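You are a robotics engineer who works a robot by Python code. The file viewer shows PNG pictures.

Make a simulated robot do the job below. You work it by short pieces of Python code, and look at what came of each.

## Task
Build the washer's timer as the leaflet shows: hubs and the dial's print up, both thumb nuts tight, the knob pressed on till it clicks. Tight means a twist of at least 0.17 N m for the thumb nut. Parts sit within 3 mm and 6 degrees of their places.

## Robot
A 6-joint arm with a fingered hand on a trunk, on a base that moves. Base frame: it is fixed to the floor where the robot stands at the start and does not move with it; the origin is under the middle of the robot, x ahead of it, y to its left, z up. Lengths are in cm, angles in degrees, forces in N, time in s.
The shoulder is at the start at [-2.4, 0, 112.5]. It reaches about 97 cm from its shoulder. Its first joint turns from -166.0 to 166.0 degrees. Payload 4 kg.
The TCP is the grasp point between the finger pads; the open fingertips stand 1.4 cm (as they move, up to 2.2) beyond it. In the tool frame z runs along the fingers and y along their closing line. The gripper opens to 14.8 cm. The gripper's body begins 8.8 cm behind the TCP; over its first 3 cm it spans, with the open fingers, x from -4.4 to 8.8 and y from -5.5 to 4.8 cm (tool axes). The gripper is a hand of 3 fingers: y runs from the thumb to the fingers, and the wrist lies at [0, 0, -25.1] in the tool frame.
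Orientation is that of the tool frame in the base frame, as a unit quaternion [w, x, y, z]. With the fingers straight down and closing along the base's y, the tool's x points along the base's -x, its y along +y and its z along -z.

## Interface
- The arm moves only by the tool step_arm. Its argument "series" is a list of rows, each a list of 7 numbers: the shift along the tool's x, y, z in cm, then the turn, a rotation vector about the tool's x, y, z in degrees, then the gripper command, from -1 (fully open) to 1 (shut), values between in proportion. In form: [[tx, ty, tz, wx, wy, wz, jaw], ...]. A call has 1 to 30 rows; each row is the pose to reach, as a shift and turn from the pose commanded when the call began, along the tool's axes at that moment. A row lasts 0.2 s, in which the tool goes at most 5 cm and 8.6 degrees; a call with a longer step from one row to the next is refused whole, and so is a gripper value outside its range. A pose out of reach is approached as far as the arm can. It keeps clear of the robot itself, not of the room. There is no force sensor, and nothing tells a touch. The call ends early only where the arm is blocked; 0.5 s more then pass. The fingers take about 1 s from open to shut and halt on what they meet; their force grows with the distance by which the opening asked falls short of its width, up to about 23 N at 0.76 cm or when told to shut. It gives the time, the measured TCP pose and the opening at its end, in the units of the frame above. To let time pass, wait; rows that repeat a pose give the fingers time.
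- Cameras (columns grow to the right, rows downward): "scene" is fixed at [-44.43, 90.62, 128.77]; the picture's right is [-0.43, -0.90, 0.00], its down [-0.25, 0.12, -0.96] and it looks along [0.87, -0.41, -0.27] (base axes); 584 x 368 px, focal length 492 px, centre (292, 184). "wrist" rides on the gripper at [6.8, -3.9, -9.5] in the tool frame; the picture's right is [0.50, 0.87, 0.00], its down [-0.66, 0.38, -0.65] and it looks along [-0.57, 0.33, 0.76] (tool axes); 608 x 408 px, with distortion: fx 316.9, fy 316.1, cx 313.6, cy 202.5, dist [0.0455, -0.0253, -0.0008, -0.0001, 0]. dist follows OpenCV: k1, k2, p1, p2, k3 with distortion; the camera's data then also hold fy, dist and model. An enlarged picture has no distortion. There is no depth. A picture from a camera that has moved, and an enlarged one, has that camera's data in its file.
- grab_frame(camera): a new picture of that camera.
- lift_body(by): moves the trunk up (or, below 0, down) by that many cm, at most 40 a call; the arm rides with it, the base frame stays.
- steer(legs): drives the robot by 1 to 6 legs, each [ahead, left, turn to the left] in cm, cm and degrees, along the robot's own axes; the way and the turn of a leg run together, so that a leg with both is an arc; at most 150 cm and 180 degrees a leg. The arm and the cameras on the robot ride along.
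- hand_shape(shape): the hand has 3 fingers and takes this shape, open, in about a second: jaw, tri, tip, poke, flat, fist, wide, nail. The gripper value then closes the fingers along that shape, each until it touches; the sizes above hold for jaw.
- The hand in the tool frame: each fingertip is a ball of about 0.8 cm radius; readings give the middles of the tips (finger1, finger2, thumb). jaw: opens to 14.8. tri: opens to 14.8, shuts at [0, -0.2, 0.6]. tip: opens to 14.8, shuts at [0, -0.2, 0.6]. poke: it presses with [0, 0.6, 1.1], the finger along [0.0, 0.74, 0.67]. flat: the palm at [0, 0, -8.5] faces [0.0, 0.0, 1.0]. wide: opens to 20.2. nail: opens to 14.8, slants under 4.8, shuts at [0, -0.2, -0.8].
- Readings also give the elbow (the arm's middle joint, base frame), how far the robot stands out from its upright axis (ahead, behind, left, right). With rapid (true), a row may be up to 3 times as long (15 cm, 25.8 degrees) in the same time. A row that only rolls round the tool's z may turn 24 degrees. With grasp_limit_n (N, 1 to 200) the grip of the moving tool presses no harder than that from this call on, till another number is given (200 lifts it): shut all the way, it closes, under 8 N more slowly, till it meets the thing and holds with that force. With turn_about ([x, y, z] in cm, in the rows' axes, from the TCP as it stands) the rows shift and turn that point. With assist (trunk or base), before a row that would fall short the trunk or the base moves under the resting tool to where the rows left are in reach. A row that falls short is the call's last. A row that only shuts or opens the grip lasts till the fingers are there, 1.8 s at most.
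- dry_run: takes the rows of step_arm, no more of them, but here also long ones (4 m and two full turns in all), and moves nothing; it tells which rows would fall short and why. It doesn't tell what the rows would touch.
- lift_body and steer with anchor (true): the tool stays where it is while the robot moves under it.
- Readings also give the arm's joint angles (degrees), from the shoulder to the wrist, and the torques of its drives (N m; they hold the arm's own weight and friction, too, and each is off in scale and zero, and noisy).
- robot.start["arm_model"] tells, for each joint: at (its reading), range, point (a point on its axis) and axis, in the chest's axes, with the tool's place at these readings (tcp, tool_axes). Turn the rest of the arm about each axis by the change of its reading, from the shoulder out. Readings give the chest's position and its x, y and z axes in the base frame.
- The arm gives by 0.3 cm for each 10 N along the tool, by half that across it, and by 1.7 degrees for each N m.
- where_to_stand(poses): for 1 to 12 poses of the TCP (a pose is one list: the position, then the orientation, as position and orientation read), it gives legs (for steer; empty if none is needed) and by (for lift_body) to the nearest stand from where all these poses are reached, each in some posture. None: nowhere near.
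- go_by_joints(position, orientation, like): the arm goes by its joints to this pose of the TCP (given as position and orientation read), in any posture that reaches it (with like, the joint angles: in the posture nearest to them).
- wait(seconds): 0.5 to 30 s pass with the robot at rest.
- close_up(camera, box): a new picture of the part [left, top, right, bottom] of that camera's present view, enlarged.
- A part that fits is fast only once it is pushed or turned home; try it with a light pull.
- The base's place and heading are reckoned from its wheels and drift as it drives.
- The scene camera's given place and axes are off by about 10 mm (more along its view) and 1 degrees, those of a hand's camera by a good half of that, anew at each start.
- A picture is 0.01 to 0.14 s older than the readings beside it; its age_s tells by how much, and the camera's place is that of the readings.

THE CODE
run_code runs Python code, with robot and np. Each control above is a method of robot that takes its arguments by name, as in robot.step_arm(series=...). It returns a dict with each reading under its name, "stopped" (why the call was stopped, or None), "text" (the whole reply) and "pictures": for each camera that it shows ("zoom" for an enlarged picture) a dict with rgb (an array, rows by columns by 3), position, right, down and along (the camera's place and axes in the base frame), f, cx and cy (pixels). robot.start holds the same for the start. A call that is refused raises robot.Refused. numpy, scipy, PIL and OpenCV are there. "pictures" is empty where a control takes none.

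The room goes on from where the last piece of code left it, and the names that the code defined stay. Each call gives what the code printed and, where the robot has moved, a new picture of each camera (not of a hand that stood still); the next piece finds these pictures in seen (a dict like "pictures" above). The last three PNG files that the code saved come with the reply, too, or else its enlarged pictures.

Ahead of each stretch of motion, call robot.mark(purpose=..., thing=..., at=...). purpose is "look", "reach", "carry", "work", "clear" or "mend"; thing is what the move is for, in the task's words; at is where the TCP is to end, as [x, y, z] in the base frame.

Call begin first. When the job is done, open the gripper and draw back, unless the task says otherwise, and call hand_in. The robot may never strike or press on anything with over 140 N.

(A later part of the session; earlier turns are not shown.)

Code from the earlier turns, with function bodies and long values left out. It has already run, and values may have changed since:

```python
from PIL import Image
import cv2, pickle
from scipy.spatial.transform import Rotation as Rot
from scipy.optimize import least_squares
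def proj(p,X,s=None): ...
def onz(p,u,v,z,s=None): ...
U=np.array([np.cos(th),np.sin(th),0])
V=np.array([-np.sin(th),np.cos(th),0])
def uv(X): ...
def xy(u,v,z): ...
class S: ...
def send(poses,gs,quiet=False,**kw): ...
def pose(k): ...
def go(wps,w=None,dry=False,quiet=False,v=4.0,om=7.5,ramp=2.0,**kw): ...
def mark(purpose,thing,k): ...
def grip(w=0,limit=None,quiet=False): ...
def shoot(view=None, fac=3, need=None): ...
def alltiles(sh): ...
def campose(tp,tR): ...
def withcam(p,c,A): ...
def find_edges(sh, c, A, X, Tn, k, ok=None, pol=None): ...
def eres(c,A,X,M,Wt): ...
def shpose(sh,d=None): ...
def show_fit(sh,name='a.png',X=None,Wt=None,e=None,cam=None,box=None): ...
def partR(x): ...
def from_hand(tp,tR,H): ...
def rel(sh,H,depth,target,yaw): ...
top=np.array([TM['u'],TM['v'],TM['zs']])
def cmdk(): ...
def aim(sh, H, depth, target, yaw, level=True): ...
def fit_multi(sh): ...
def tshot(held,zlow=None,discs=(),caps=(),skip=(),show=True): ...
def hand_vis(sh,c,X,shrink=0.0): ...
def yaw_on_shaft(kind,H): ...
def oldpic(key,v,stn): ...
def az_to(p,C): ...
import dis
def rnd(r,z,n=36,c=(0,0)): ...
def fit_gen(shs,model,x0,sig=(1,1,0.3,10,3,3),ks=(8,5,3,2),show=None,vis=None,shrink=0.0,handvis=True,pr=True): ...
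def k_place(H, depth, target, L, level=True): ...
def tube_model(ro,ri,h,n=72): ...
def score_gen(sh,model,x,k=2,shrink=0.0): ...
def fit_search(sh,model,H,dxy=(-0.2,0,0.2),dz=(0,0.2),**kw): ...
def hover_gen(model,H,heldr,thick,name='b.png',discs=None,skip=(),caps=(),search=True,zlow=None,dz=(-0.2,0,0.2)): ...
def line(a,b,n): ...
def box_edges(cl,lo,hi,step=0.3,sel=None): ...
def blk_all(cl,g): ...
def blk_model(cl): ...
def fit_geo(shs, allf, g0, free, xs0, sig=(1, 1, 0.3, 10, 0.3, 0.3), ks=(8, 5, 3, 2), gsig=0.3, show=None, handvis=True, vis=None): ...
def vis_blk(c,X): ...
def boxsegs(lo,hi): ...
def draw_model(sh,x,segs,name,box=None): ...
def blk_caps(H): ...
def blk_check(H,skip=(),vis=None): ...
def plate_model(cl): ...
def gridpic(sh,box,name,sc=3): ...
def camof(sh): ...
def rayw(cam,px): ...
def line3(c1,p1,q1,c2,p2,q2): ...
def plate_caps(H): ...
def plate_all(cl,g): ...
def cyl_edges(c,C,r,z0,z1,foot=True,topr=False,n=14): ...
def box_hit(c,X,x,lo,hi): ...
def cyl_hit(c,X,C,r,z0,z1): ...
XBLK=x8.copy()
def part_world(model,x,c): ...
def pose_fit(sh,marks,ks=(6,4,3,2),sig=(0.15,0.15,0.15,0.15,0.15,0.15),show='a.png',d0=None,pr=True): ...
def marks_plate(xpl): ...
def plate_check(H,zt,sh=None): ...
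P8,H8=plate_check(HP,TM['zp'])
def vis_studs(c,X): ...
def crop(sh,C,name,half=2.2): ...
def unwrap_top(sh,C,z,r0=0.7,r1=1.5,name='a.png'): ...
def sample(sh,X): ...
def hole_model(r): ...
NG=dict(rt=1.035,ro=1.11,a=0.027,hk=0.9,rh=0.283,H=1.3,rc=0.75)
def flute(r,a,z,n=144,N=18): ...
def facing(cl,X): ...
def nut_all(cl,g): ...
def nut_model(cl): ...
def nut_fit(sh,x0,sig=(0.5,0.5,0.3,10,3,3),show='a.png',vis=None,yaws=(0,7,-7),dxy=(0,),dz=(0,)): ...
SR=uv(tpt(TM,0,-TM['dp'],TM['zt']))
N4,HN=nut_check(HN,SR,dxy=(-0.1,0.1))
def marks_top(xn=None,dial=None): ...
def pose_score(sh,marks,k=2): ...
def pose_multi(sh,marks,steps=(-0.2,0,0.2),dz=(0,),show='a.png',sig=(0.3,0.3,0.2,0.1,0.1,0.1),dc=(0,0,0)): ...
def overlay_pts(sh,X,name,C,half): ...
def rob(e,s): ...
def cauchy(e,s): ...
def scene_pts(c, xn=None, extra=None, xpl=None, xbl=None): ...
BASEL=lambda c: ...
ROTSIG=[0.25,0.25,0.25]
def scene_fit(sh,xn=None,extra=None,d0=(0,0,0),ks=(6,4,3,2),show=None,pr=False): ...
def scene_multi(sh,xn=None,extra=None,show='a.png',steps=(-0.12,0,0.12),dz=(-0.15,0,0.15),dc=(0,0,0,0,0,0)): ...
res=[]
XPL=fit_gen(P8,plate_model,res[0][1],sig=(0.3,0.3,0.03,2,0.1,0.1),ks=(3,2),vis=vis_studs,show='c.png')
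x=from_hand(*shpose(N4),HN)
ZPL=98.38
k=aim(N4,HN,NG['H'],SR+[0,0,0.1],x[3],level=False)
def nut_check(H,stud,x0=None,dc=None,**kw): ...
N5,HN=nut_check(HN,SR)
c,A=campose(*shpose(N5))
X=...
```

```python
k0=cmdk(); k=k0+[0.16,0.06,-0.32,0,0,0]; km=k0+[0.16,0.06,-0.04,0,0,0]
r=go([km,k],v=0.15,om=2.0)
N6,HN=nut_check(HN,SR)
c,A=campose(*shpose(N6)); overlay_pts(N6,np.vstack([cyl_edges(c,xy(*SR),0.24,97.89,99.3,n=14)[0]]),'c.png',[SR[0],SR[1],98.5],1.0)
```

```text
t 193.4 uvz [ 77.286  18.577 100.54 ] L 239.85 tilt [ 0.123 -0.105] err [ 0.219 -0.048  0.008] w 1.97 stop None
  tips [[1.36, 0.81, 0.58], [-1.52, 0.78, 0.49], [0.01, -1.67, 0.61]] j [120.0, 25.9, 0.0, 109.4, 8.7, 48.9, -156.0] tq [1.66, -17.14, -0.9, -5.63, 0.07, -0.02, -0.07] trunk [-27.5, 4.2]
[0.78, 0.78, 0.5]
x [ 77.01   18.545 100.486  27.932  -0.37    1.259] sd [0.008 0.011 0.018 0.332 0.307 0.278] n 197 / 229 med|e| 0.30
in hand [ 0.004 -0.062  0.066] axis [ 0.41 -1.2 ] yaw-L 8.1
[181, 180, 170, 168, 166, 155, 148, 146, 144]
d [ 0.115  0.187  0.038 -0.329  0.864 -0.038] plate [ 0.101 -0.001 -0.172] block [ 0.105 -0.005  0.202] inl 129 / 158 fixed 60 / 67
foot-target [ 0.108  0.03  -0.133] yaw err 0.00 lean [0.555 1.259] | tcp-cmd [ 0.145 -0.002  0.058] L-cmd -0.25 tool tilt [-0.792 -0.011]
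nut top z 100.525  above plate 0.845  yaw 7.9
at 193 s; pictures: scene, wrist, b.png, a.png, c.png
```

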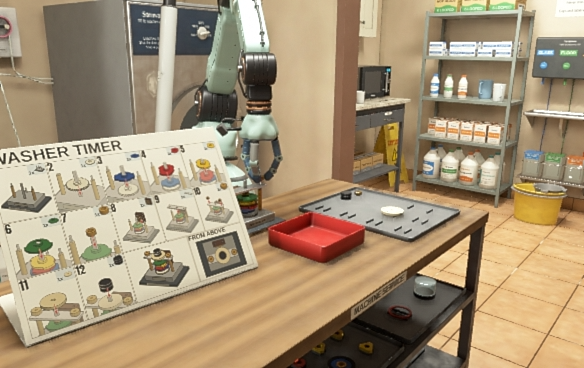

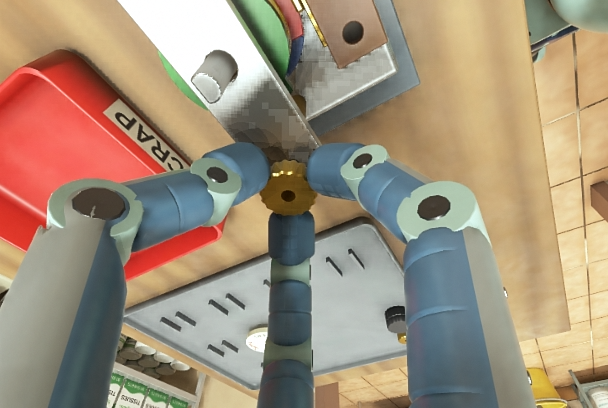

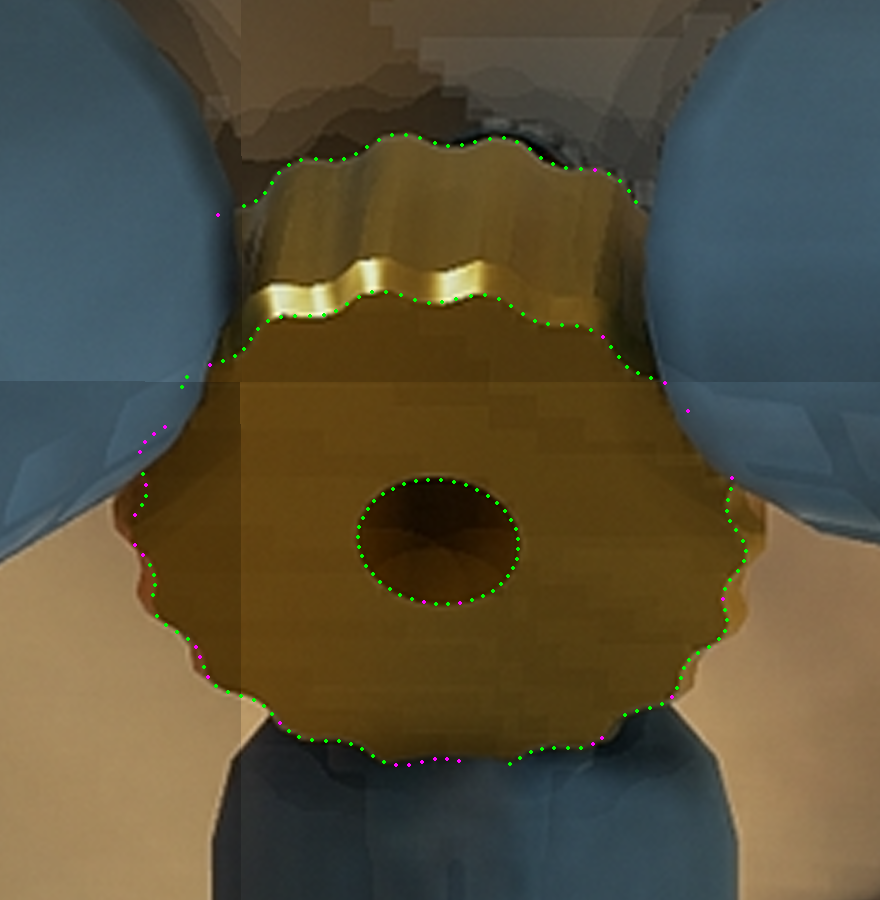

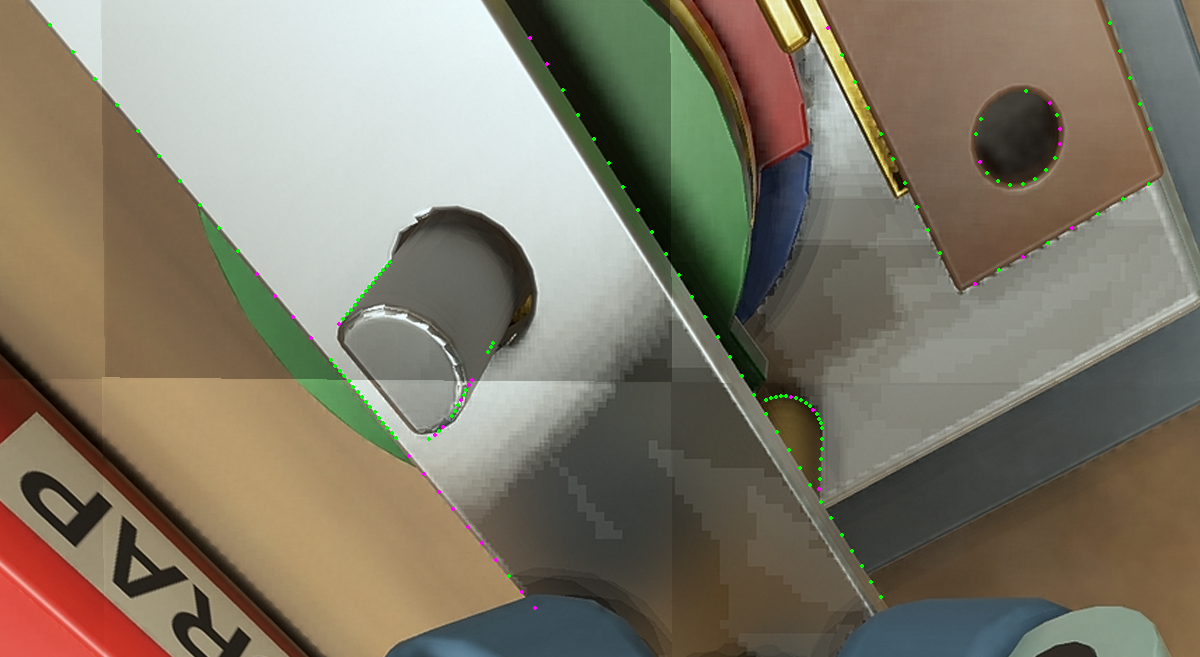

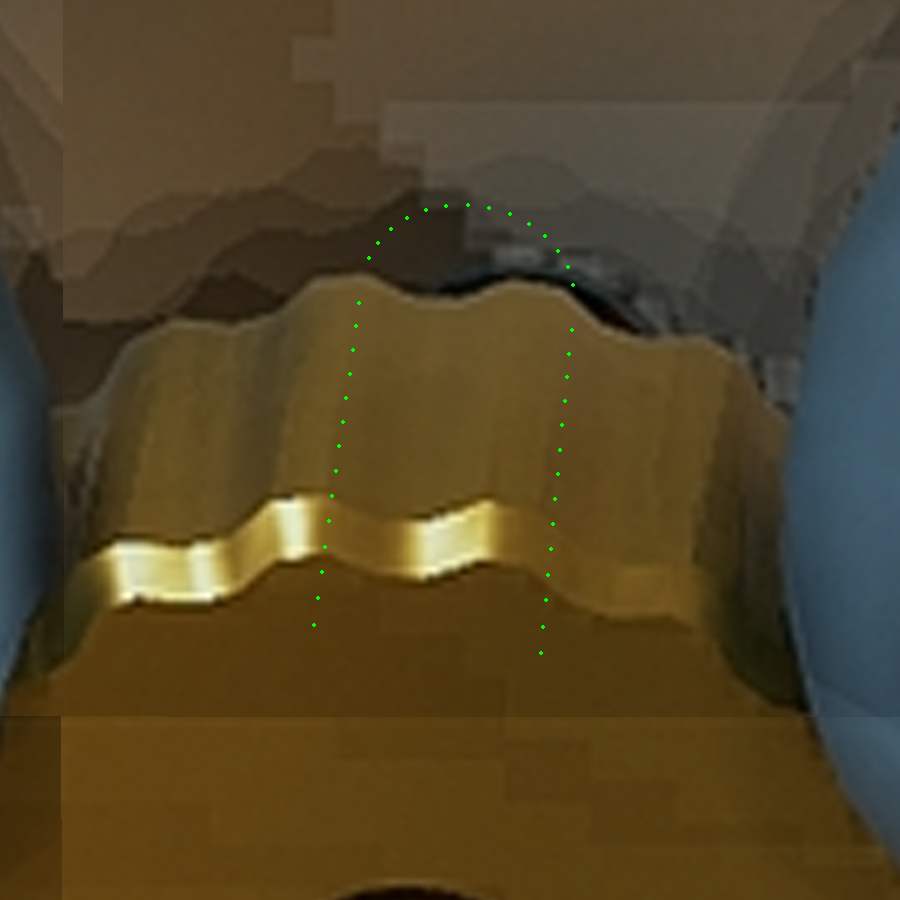

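```python
def rot_prior(sh,ref):
    # the camera's angle error, seen in `ref`, carried to this shot's heading; the tool's true angles are taken as commanded
    return None
def scene_fit(sh,xn=None,extra=None,d0=(0,0,0),ks=(6,4,3,2),show=None,pr=False,r0=(0,0,0),rs=0.15):
    y=np.zeros(12); y[3:6]=r0; y[:len(d0)]=d0; sg=np.r_[0.25,0.25,0.15,rs,rs,rs,0.015,0.015,0.2,0.015,0.015,0.3]; ym=np.zeros(12); ym[3:6]=r0
    def mv(X,G,y):
        X=X.copy()
        for g,x,p in[(1,XPL,y[6:9]),(2,XBLK,y[9:12])]:
            m=G==g; C=xy(*x[:3]); X[m]=Rot.from_rotvec([0,0,np.radians(p[2])]).apply(X[m]-C)+C+p[0]*U+p[1]*V
        return X
    c,A=campose(*shpose(sh,y[:6])); X,T,ok,G=scene_pts(c,xn,extra); ok=ok&hand_vis(sh,c,X,0.2); X,T,G=X[ok],T[ok],G[ok]
    for k in ks:
        c,A=campose(*shpose(sh,y[:6]))
        M,Wt=find_edges(sh,c,A,mv(X,G,y),T,k,np.ones(len(X),bool))
        y=least_squares(lambda y:np.r_[cauchy(eres(*campose(*shpose(sh,y[:6])),mv(X,G,y),M,Wt),max(0.5,k/2)),(y-ym)/sg],y).x
    c,A=campose(*shpose(sh,y[:6])); e=eres(c,A,mv(X,G,y),M,Wt); good=(Wt>0)&(np.abs(e)<0.6)
    if pr: print('d',np.round(y[:6],3),'plate',np.round(y[6:9],3),'block',np.round(y[9:],3),'inl',good.sum(),'/',(Wt>0).sum(),'fixed',(good&(G==0)).sum(),'/',((Wt>0)&(G==0)).sum())
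    if show: sh['d']=y[:6]; show_fit(sh,show,mv(X,G,y),Wt,e,(c,A))
    sc=((Wt>0)*np.exp(-(e/0.8)**2)*np.where(G==0,1.5,1)).sum()-1.5*(((y-ym)/sg)**2).sum()
    return y,sc
def scene_multi(sh,xn=None,extra=None,show='a.png',steps=(-0.12,0,0.12),dz=(-0.12,0,0.12),dc=None,r0=(0,0,0)):
    dc=(S.p-shpose(sh,np.zeros(6))[0])*0.5 if dc is None else np.array(dc)
    res=[scene_fit(sh,xn,extra,dc+[a,b,c_],ks=(5,3,2),r0=r0) for a in steps for b in steps for c_ in dz]; res.sort(key=lambda t:-t[1]); print([int(t[1]) for t in res[:12]])
    y,_=scene_fit(sh,xn,extra,res[0][0],ks=(3,2,2),show=show,pr=True,r0=r0); sh['d']=y[:6]; return y
N6['d']=np.zeros(6); x=from_hand(*shpose(N6),HN)
y=scene_multi(N6,x,dc=(0.1,0.1,0.03),r0=(0,0.15,0.1)); x=from_hand(*shpose(N6),HN); rel(N6,HN,NG['H'],SR,x[3])
```

```text
[140, 130, 123, 122, 112, 107, 103, 96, 94, 94, 83, 83]
d [-0.009  0.197  0.152 -0.064 -0.021  0.112] plate [-0.023  0.     0.112] block [ 0.014 -0.006 -0.031] inl 124 / 150 fixed 52 / 60
foot-target [ 0.018  0.082 -0.019] yaw err 0.00 lean [-0.369  1.325] | tcp-cmd [0.032 0.052 0.173] L-cmd -0.10 tool tilt [ 0.129 -0.078]
at 193 s; pictures: a.png
```

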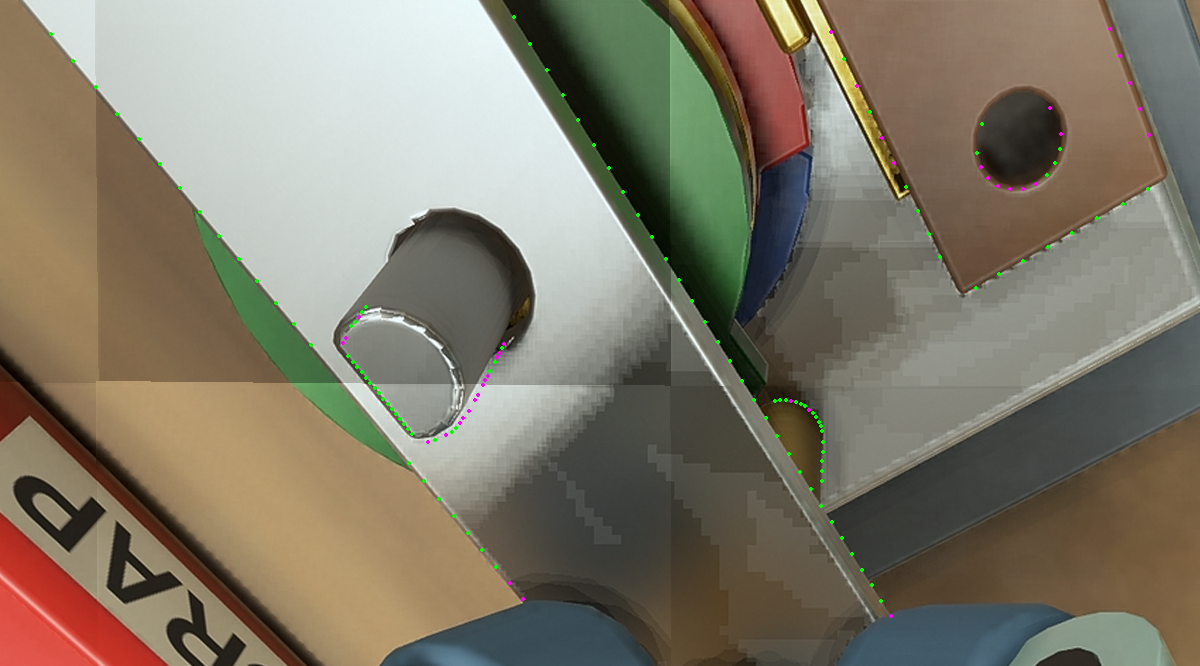

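```python
def orthop(sh,C,half,res=0.02):
    n=int(round(half/res)); g=np.arange(-n,n+1)*res
    X=xy(*C)[None,None]+g[None,:,None]*U+g[:,None,None]*V
    return sample(sh,X.reshape(-1,3)).reshape(2*n+1,2*n+1,3).astype(np.float32)
def gmag(im):
    g=np.sqrt(sum(cv2.Sobel(cv2.GaussianBlur(np.sqrt(im[...,c]+8),(0,0),0.9),cv2.CV_32F,dx,1-dx)**2 for c in range(3) for dx in(0,1))); return np.sqrt(g+0.5)
def track(sh,ref,feats,m=0.45,res=0.02,rs=0.1,r0=None,pr=True,d0=None):
    sh['d']=np.zeros(6) if d0 is None else np.array(d0,float); r0=ref['d'][3:] if r0 is None else np.array(r0)
    for it in range(2):
        obs=[]; c,A=campose(*shpose(sh)); cam=withcam(sh['view'],c,A)
        for C,h in feats:
            q=proj(cam,xy(*C)[None])[0]
            if not(5<q[0]<603 and 5<q[1]<403) or not hand_vis(sh,c,xy(*C)[None])[0]: continue
            a=gmag(orthop(ref,C,h,res)); b=gmag(orthop(sh,C,h+m,res)); R=cv2.matchTemplate(b,a,cv2.TM_CCOEFF_NORMED)
            i,j=np.unravel_index(R.argmax(),R.shape)
            if not(0<i<R.shape[0]-1 and 0<j<R.shape[1]-1) or R[i,j]<0.45: continue
            di=0.5*(R[i-1,j]-R[i+1,j])/(R[i-1,j]-2*R[i,j]+R[i+1,j]); dj=0.5*(R[i,j-1]-R[i,j+1])/(R[i,j-1]-2*R[i,j]+R[i,j+1])
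            o=(np.array([j+dj,i+di])-(R.shape[0]-1)/2)*res
            obs.append((xy(*C),proj(cam,xy(C[0]+o[0],C[1]+o[1],C[2])[None])[0],R[i,j]))
        X=np.array([o[0] for o in obs]); Q=np.array([o[1] for o in obs])
        f=lambda y:(proj(withcam(sh['view'],*campose(*shpose(sh,y))),X)-Q)
        s=least_squares(lambda y:np.r_[cauchy(f(y).ravel(),0.4 if it else 1.0)/0.2,y[:3]/0.3,(y[3:]-r0)/rs],sh['d']); sh['d']=s.x; m=0.15
    sd=np.sqrt(np.diag(np.linalg.inv(s.jac.T@s.jac)))
    if pr: print('d',np.round(s.x,3),'sd',np.round(sd[:3],3),'res',np.round(np.linalg.norm(f(s.x),axis=1),2),'ncc',np.round([o[2] for o in obs],2))
def featpx(ref,L_): 
    cam=camof(ref); return [(uv(onz(cam,x,y,z)),h) for x,y,z,h in L_]
gridpic(N4,(120,0,440,170),'a.png',4)
```

```text
at 193 s; pictures: a.png
```

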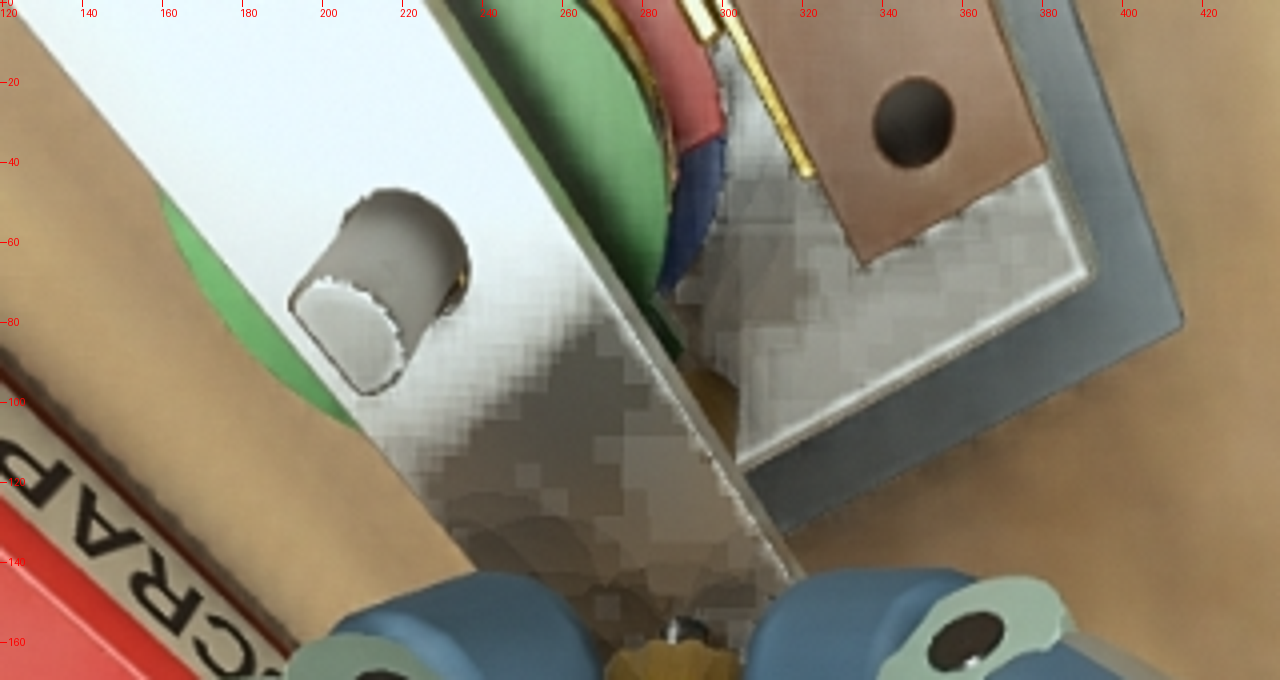

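```python
print(N4['d'])
FR=featpx(N4,[(206,84,100.3,0.5),(348,30,97.49,0.55),(335,64,97.49,0.4),(391,68,91.76,0.7),(414,80,89.0,0.7),(300,32,94.35,0.4),(225,54,98.38,0.4),(297,97,91.78,0.45),(321,43,96.3,0.35)])
FR+=[(np.array([72.25,-12.5,90.6]),2.0),(np.array([55.2,-8.65,90.0]),3.0)][:0]
for sh in(N5,N6):
    track(sh,N4,FR); x=from_hand(*shpose(sh),HN); rel(sh,HN,NG['H'],SR,x[3])
c,A=campose(*shpose(N5)); X=np.vstack([cyl_edges(c,xy(*SR),0.24,97.89,99.3,n=14)[0],rnd(0.35,ZPL,24,(xy(*XPL[:3])+partR(XPL).apply([4.76,0,0]))[:2])[0]]); overlay_pts(N5,X,'c.png',[SR[0],SR[1],98.5],1.0)
c,A=campose(*shpose(N6)); overlay_pts(N6,scene_pts(c)[0],'b.png',[top[0]+2,top[1]-1,98.3],5)
```

```text
[-0.085  0.085  0.113 -0.028  0.261  0.147]
d [-0.081  0.191  0.09  -0.072  0.186  0.118] sd [0.008 0.006 0.019] res [0.14 0.06 0.13 0.12 0.07 0.26 0.13 0.43] ncc [0.76 0.84 0.52 0.93 0.97 0.76 0.99 0.78]
foot-target [-0.171 -0.055  0.22 ] yaw err 0.00 lean [-0.181  1.2  ] | tcp-cmd [ 0.008 -0.028  0.092] L-cmd -0.08 tool tilt [-0.059  0.047]
d [ 0.016  0.155  0.09  -0.017  0.189  0.137] sd [0.007 0.006 0.017] res [0.14 0.08 0.03 0.01 0.11 0.29 0.11 0.1  0.11] ncc [0.9  0.86 0.54 0.96 0.97 0.81 0.99 0.89 0.94]
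foot-target [ 0.022  0.036 -0.082] yaw err 0.00 lean [-0.19   1.206] | tcp-cmd [0.041 0.004 0.11 ] L-cmd -0.08 tool tilt [-0.05  0.04]
at 193 s; pictures: c.png, b.png
```

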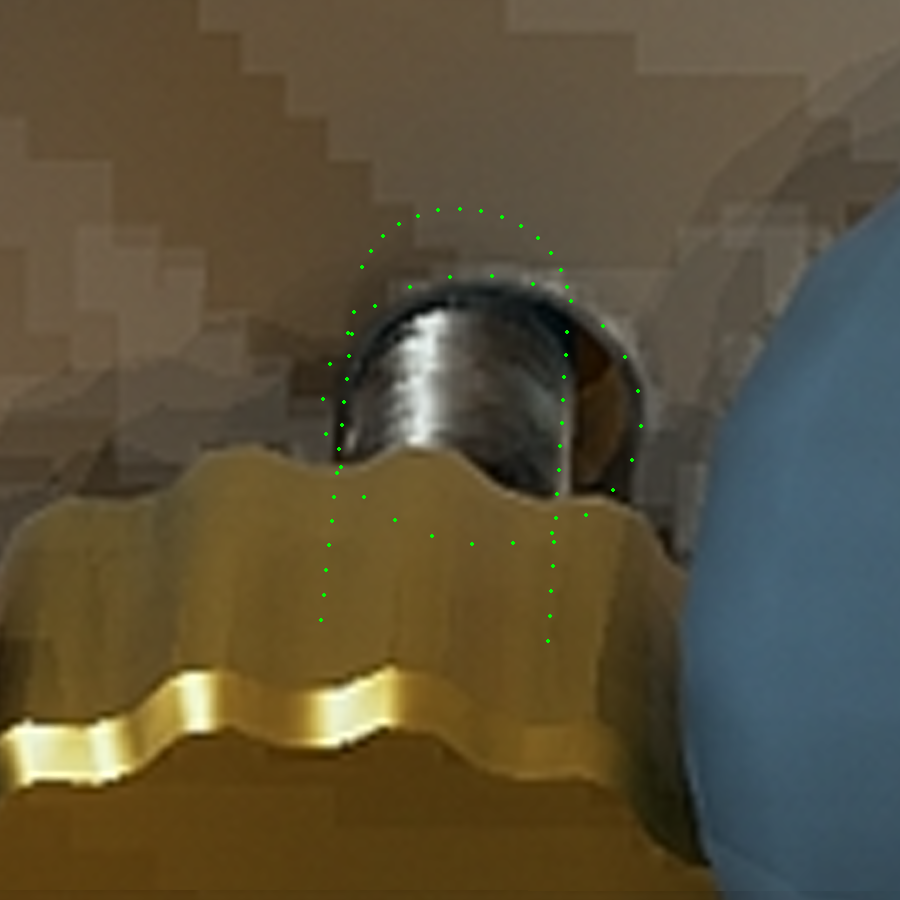

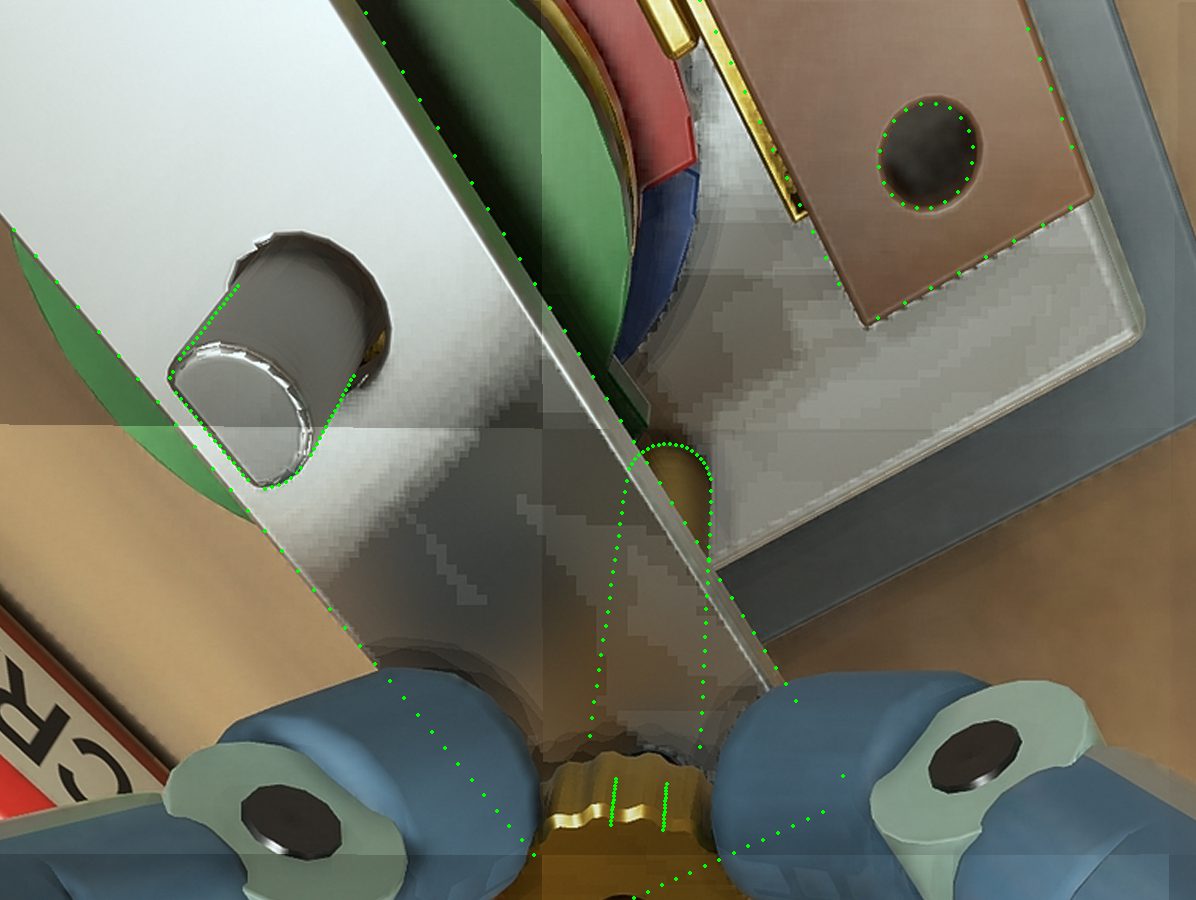

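```python
def nut_track(H,stud,ref,feats,x0=None,**kw):
    sh=shoot(); alltiles(sh); track(sh,ref,feats,d0=np.r_[(S.p-shpose(sh,np.zeros(6))[0])*0.7,ref['d'][3:]])
    x,H2=nut_fit(sh,from_hand(*shpose(sh),H) if x0 is None else x0,show='b.png',**kw)
    rel(sh,H2,NG['H'],stud,x[3]); print('nut top z %.3f  above plate %.3f  yaw %.1f'%(x[2],x[2]-NG['H']-ZPL,x[3]%20))
    return sh,H2
k=cmdk()+[-0.005,-0.02,-0.33,0,0,0]
r=go([k],v=0.15,om=2.0)
N7,HN=nut_track(HN,SR,N4,FR,dz=(0,0.15))
```

```text
t 194.5 uvz [ 77.171  18.556 100.25 ] L 239.85 tilt [ 0.123 -0.105] err [ 0.109 -0.048  0.048] w 1.95 stop None
  tips [[1.36, 0.81, 0.58], [-1.46, 0.84, 0.44], [0.01, -1.67, 0.61]] j [120.0, 26.2, 0.0, 109.6, 8.7, 48.5, -156.1] tq [1.84, -17.27, -0.75, -5.58, 0.04, 0.0, -0.09] trunk [-27.5, 4.2]
d [-0.075  0.065  0.192 -0.078  0.208  0.158] sd [0.008 0.006 0.019] res [0.25 0.1  0.05 0.21 0.23 0.26 1.27 0.07] ncc [0.65 0.83 0.91 0.96 0.79 0.98 0.84 0.93]
[0.78, 0.77, 0.76, 0.76, 0.76]
x [ 77.122  18.705 100.298  29.507   0.438   0.919] sd [0.008 0.01  0.017 0.315 0.302 0.267] n 198 / 229 med|e| 0.26
in hand [ 0.023 -0.031  0.068] axis [ 0.8  -0.66] yaw-L 9.6
foot-target [ 0.05   0.064 -0.361] yaw err -0.00 lean [0.438 0.919] | tcp-cmd [0.056 0.062 0.164] L-cmd -0.07 tool tilt [-0.075  0.049]
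nut top z 100.298  above plate 0.618  yaw 9.5
at 195 s; pictures: scene, wrist, b.png
```

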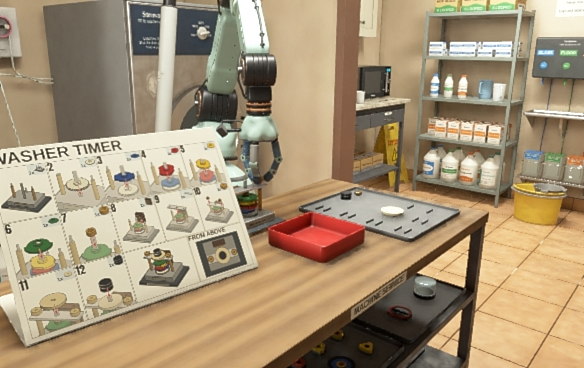

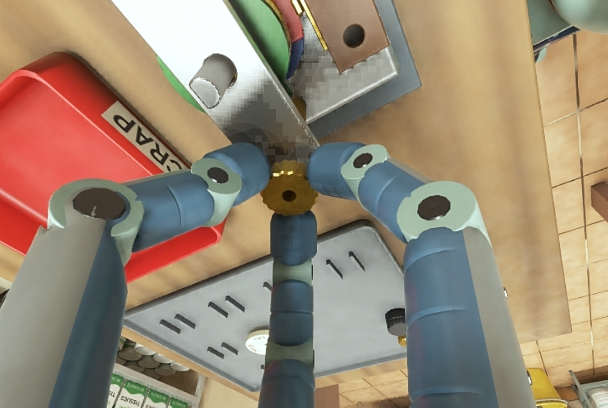

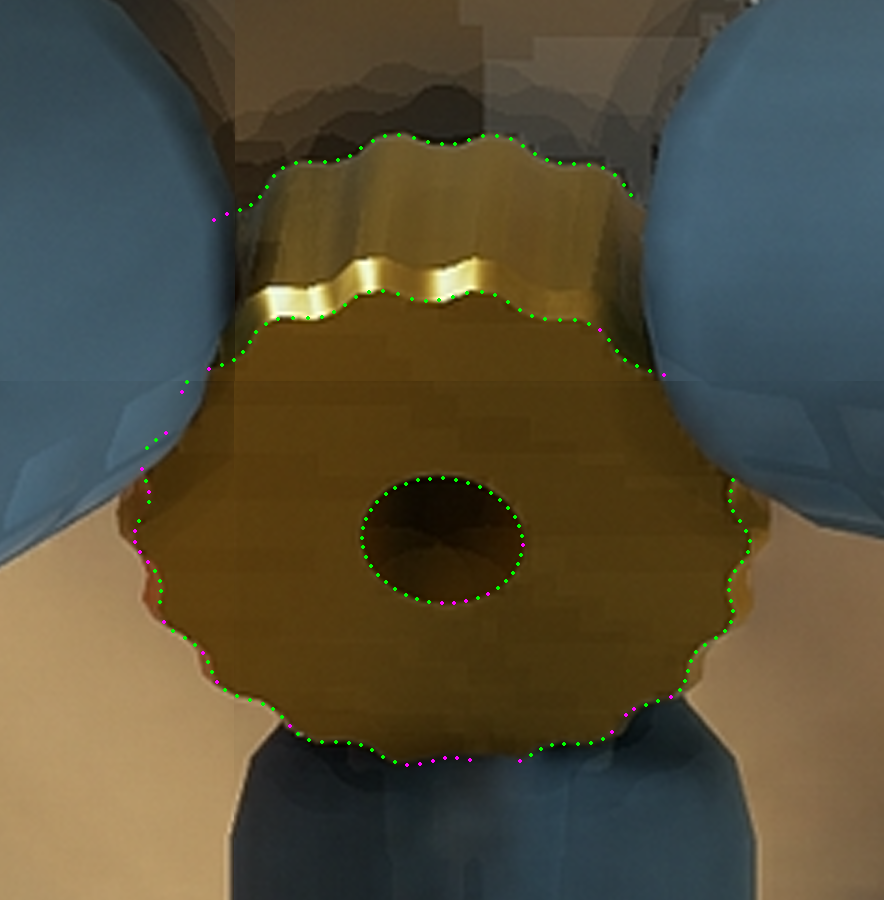

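```python
k=cmdk()+[-0.03,-0.04,-0.36,0,0,0]
r=go([k],v=0.15,om=2.0)
N8,HN=nut_track(HN,SR,N4,FR,dz=(0,-0.15))
```

```text
t 195.9 uvz [ 77.19   18.549 100.03 ] L 239.85 tilt [0.228 0.018] err [ 0.158 -0.016  0.188] w 2.02 stop None
  tips [[1.38, 0.83, 0.52], [-1.49, 0.85, 0.46], [0.08, -1.67, 0.51]] j [119.8, 26.5, 0.0, 109.7, 8.7, 48.1, -155.9] tq [0.72, -16.28, -0.78, -5.22, 0.53, -0.39, -0.07] trunk [-27.5, 4.2]
d [-0.085  0.089  0.212 -0.013  0.282  0.125] sd [0.007 0.006 0.017] res [0.21 0.01 0.08 0.06 0.3  0.2  0.27 2.97 0.3 ] ncc [0.52 0.87 0.52 0.92 0.96 0.82 0.98 0.77 0.94]
[0.8, 0.79, 0.78, 0.41, 0.34]
x [ 77.108  18.65  100.078  29.779   0.096  -0.204] sd [0.008 0.011 0.018 0.322 0.29  0.263] n 200 / 229 med|e| 0.29
in hand [ 0.06  -0.033 -0.023] axis [0.02 0.16] yaw-L 9.9
foot-target [ 0.044  0.034 -0.58 ] yaw err -0.00 lean [ 0.096 -0.204] | tcp-cmd [0.041 0.026 0.213] L-cmd -0.09 tool tilt [0.002 0.077]
nut top z 100.078  above plate 0.398  yaw 9.8
at 196 s; pictures: scene, wrist, b.png
```

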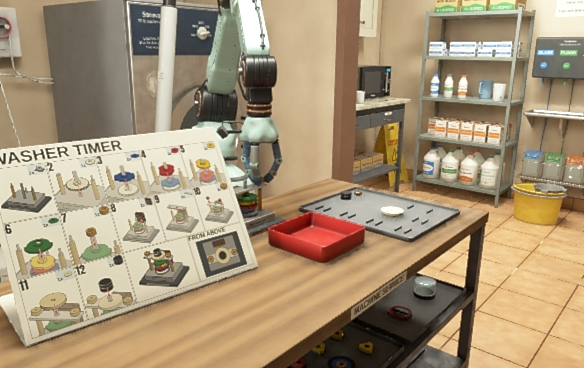

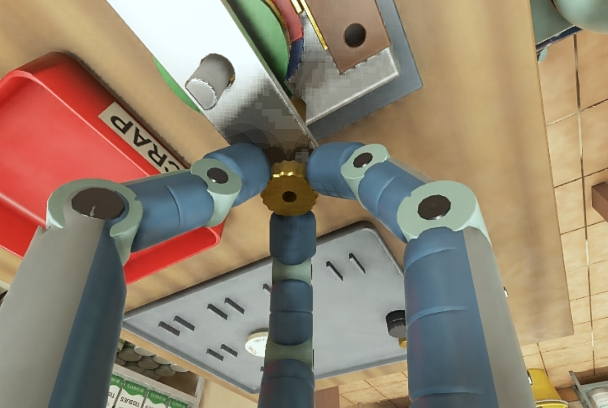

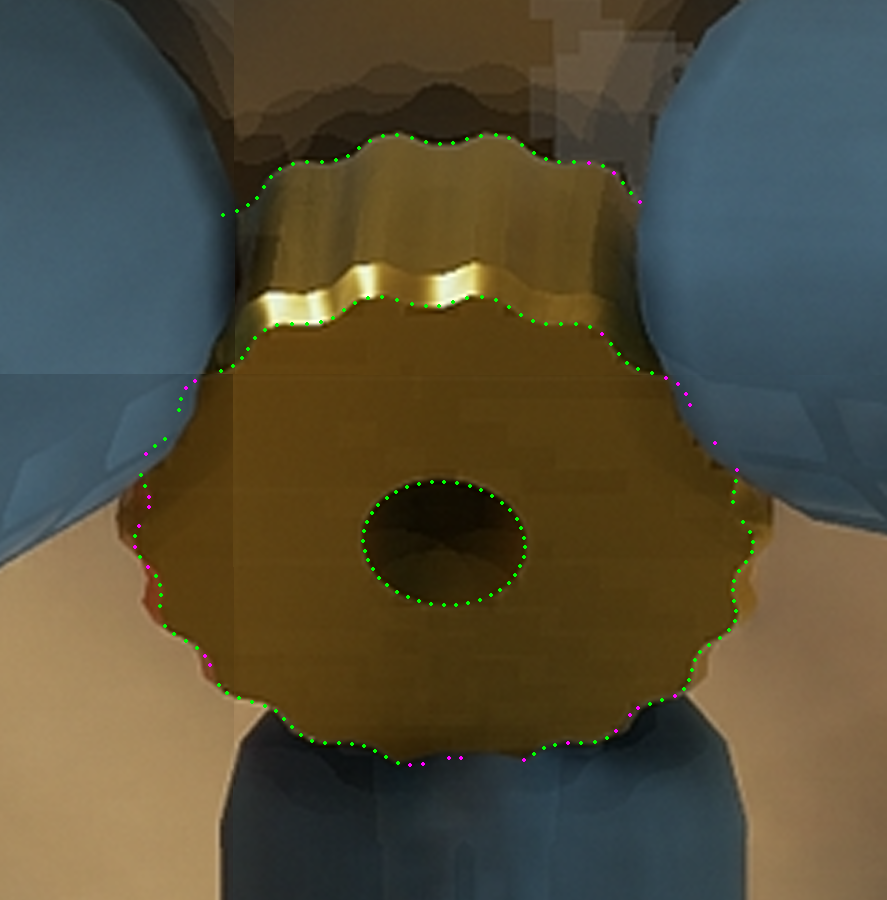

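```python
def roll(L1,dz=0.0,g=None,step=20.0,ease=True,**kw):
    k0=cmdk(); dL=L1-k0[3]; n=max(1,int(np.ceil(abs(dL)/step)))+(1 if ease else 0)
    w=np.ones(n)
    if ease and n>2: w[0]=w[-1]=0.5
    s=np.cumsum(w)/w.sum(); ks=[k0+np.array([0,0,dz*t,dL*t,0,0]) for t in s]
    gs=[S.g if g is None else g]*n
    r=send(ks,gs,**kw); return r
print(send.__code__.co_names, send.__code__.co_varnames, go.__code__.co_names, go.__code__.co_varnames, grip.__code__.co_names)
dis.dis(send)
```

```text
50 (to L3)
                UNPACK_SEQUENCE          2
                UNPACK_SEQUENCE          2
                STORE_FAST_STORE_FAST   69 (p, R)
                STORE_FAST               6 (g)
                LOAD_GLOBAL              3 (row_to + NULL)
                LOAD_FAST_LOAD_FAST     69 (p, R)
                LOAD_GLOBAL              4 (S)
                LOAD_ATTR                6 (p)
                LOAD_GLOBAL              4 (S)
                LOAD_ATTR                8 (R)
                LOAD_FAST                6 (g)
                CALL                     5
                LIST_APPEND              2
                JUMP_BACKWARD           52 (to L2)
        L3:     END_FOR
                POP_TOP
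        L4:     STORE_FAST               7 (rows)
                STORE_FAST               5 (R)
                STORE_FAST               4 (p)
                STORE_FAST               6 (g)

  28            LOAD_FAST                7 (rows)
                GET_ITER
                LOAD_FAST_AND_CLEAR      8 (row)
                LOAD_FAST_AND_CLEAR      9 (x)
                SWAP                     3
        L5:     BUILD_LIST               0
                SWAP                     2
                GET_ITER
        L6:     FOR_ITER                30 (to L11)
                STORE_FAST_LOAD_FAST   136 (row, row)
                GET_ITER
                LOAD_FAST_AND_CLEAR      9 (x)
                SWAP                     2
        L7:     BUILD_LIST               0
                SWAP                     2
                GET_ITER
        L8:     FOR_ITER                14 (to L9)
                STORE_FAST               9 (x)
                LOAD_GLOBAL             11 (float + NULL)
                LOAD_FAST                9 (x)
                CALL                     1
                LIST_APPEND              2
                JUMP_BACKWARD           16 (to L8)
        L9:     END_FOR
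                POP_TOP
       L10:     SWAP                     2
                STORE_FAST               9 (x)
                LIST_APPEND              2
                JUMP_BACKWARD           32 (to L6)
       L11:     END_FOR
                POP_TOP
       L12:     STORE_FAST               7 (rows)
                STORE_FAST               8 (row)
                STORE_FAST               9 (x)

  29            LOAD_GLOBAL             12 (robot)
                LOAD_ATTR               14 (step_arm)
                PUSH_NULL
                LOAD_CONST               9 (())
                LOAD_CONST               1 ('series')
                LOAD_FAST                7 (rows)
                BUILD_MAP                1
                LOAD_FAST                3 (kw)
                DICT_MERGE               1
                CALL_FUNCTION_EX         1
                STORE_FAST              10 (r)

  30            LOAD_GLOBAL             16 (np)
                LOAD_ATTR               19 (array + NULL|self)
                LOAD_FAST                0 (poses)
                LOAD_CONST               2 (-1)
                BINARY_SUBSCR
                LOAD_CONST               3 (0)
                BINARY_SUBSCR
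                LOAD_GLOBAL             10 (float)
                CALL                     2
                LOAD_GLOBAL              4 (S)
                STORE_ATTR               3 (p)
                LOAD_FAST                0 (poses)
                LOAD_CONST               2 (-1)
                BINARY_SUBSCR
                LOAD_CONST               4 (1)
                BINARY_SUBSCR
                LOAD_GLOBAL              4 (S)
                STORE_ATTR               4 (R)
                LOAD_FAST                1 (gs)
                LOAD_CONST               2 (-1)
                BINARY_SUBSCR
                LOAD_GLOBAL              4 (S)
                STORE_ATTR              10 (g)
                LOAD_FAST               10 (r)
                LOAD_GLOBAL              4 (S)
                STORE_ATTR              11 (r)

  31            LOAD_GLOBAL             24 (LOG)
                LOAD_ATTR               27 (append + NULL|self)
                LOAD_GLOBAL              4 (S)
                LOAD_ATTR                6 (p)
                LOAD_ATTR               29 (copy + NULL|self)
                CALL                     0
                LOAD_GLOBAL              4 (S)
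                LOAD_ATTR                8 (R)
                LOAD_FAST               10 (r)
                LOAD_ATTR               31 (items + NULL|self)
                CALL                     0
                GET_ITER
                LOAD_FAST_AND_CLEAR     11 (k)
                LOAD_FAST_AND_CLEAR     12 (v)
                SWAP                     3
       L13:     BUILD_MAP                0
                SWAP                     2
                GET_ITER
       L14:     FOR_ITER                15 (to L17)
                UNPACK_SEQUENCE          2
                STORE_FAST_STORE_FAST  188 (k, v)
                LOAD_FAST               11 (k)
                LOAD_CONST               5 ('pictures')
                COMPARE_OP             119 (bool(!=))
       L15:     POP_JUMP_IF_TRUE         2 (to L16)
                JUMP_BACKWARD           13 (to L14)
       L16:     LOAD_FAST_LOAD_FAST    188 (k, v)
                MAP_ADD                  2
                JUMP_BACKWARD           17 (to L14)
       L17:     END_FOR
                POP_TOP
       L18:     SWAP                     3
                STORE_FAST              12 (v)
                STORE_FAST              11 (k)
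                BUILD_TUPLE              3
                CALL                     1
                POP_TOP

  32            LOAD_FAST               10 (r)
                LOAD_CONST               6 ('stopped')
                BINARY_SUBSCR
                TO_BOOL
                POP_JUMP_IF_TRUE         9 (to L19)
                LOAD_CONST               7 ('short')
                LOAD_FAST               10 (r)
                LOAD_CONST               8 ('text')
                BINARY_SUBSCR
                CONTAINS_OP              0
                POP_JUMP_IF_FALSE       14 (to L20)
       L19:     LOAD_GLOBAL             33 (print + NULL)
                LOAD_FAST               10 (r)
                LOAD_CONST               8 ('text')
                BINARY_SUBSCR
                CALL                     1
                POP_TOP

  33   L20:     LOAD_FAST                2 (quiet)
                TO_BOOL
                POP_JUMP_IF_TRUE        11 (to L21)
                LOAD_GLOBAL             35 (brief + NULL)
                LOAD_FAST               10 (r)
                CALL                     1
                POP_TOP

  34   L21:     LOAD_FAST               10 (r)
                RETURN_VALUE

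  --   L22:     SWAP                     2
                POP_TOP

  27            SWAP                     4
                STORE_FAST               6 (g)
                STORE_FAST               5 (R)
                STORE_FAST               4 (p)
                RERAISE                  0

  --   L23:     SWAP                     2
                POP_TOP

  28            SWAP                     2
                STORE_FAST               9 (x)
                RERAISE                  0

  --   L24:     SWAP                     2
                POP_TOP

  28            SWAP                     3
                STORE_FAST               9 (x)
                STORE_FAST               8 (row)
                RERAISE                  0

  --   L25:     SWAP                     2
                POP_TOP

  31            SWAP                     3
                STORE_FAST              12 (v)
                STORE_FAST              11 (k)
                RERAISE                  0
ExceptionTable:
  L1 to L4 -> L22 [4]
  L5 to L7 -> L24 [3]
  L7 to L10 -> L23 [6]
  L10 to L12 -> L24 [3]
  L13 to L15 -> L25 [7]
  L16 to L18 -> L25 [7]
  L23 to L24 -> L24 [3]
at 196 s; pictures: none, as the robot has not moved
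```

```python
def roll_keys(k0,k1,step=20.0,ease=True):
    dL=k1[3]-k0[3]; n=max(1,int(np.ceil(abs(dL)/step)))+(1 if ease else 0); w=np.ones(n)
    if ease and n>2: w[0]=w[-1]=0.5
    s=np.cumsum(w)/w.sum(); return [k0+(np.array(k1)-k0)*t for t in s]
def sendk(ks,gs,**kw):
    r=send([pose(k) for k in ks],[float(g) for g in gs],**kw); S.L=float(ks[-1][3]); S.t=type(S.t)(ks[-1][4:6]) if not isinstance(S.t,np.ndarray) else np.array(ks[-1][4:6]); return r
def roll(L1,dz=0.0,step=20.0,**kw):
    k0=cmdk(); ks=roll_keys(k0,k0+np.array([0,0,dz,L1-k0[3],0,0]),step); return sendk(ks,[S.g]*len(ks),**kw)
mark('work','thumb nut',cmdk())
r=roll(120,dz=-0.03,step=15)
N9=shoot(); alltiles(N9); N9['d']=np.r_[(S.p-shpose(N9,np.zeros(6))[0])*0.5,0,0,0]
x9,HN=nut_fit(N9,from_hand(*shpose(N9),HN),show='b.png',dz=(0,0.12))
y=scene_multi(N9,x9); x9=from_hand(*shpose(N9),HN); rel(N9,HN,NG['H'],SR,x9[3]); print('top z',x9[2])
```

```text
t 198.1 uvz [77.155 18.541 99.98 ] L 119.95 tilt [ 0.13  -0.189] err [ 0.123 -0.024  0.168] w 2.04 stop None
  tips [[1.36, 0.88, 0.5], [-1.49, 0.85, 0.46], [0.08, -1.67, 0.51]] j [119.8, 26.6, 0.0, 109.7, 8.9, 48.0, -36.2] tq [1.45, -15.81, -1.03, -4.46, 0.05, 0.07, -0.16] trunk [-27.5, 4.2]
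[0.82, 0.82, 0.82, 0.81, 0.76]
x [ 77.082  18.58   99.928 -88.794   0.113   0.273] sd [0.006 0.013 0.017 0.322 0.322 0.251] n 208 / 229 med|e| 0.28
in hand [ 0.002 -0.026 -0.039] axis [-0.12 -0.22] yaw-L 11.3
[244, 243, 241, 226, 217, 208, 193, 191, 180, 179, 178, 176]
d [-0.034 -0.026 -0.024  0.158 -0.112  0.214] plate [-0.001 -0.01   0.021] block [ 0.009 -0.007  0.038] inl 213 / 248 fixed 112 / 120
foot-target [ 0.004 -0.039 -0.678] yaw err 0.00 lean [-0.049  0.165] | tcp-cmd [0.008 0.022 0.129] L-cmd 0.08 tool tilt [ 0.264 -0.04 ]
top z 99.98079100332123
at 198 s; pictures: scene, wrist, b.png, a.png
```

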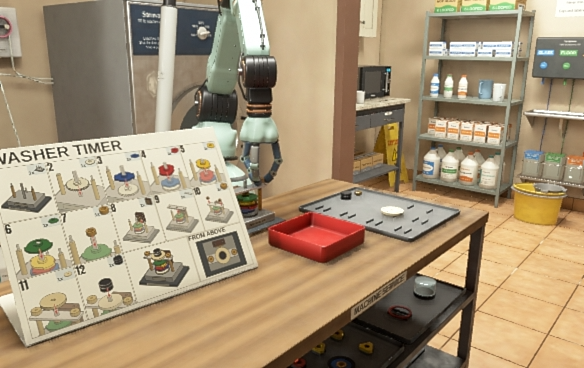

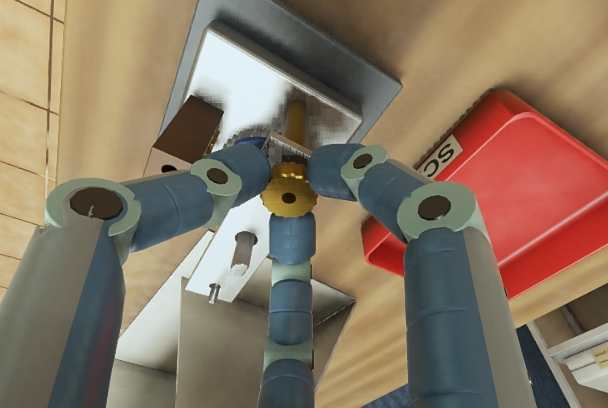

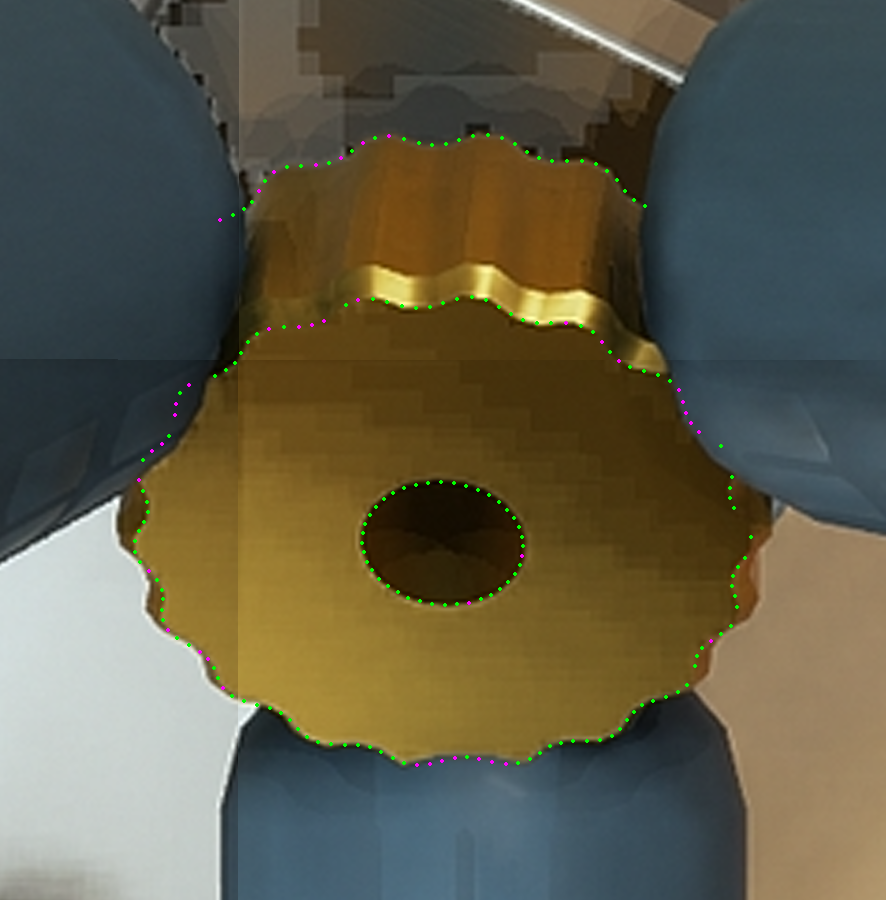

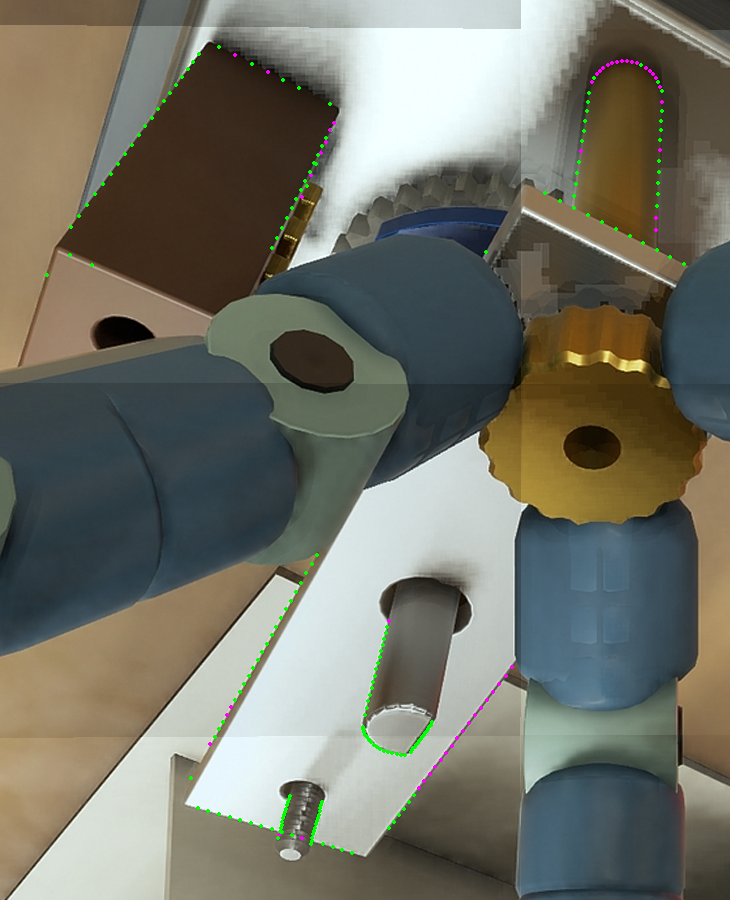

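```python
r=roll(-75,dz=-0.04,step=18)
N10=shoot(); alltiles(N10); N10['d']=np.r_[(S.p-shpose(N10,np.zeros(6))[0])*0.5,0,0,0]
x10,HN=nut_fit(N10,from_hand(*shpose(N10),HN),show='b.png',dz=(0,0.12))
y=scene_multi(N10,x10); x10=from_hand(*shpose(N10),HN); rel(N10,HN,NG['H'],SR,x10[3]); print('top z',x10[2])
z=robot.close_up(camera='scene',box=[225,160,322,221])['pictures']['zoom']; Image.fromarray(z['rgb']).resize((1168,736),Image.BICUBIC).save('c.png'); SN=[z]
```

```text
t 200.8 uvz [77.23  18.598 99.83 ] L 284.53 tilt [ 0.104 -0.205] err [0.198 0.033 0.058] w 2.11 stop None
  tips [[1.38, 0.85, 0.51], [-1.41, 0.87, 0.53], [0.08, -1.67, 0.51]] j [119.9, 26.6, 0.0, 109.7, 9.0, 47.9, 159.0] tq [0.33, -15.95, -0.69, -4.95, 0.49, -0.02, -0.11] trunk [-27.5, 4.2]
[0.87, 0.86, 0.86, 0.86, 0.86]
x [77.077 18.543 99.813 77.934 -0.248 -0.257] sd [0.003 0.013 0.017 0.306 0.297 0.233] n 209 / 229 med|e| 0.28
in hand [ 0.039  0.008 -0.067] axis [-0.47 -0.14] yaw-L 13.4
[134, 99, 97, 92, 91, 87, 86, 80, 75, 72, 72, 72]
d [-0.074  0.087  0.062  0.017 -0.042  0.25 ] plate [-0.022  0.     0.088] block [ 0.018 -0.027 -0.334] inl 147 / 184 fixed 27 / 37
foot-target [ 0.009 -0.022 -0.809] yaw err 0.00 lean [-0.292 -0.26 ] | tcp-cmd [ 0.015 -0.008  0.01 ] L-cmd -0.23 tool tilt [ 0.029 -0.157]
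top z 99.84959669727783
at 201 s; pictures: scene, wrist, b.png, a.png, c.png
```

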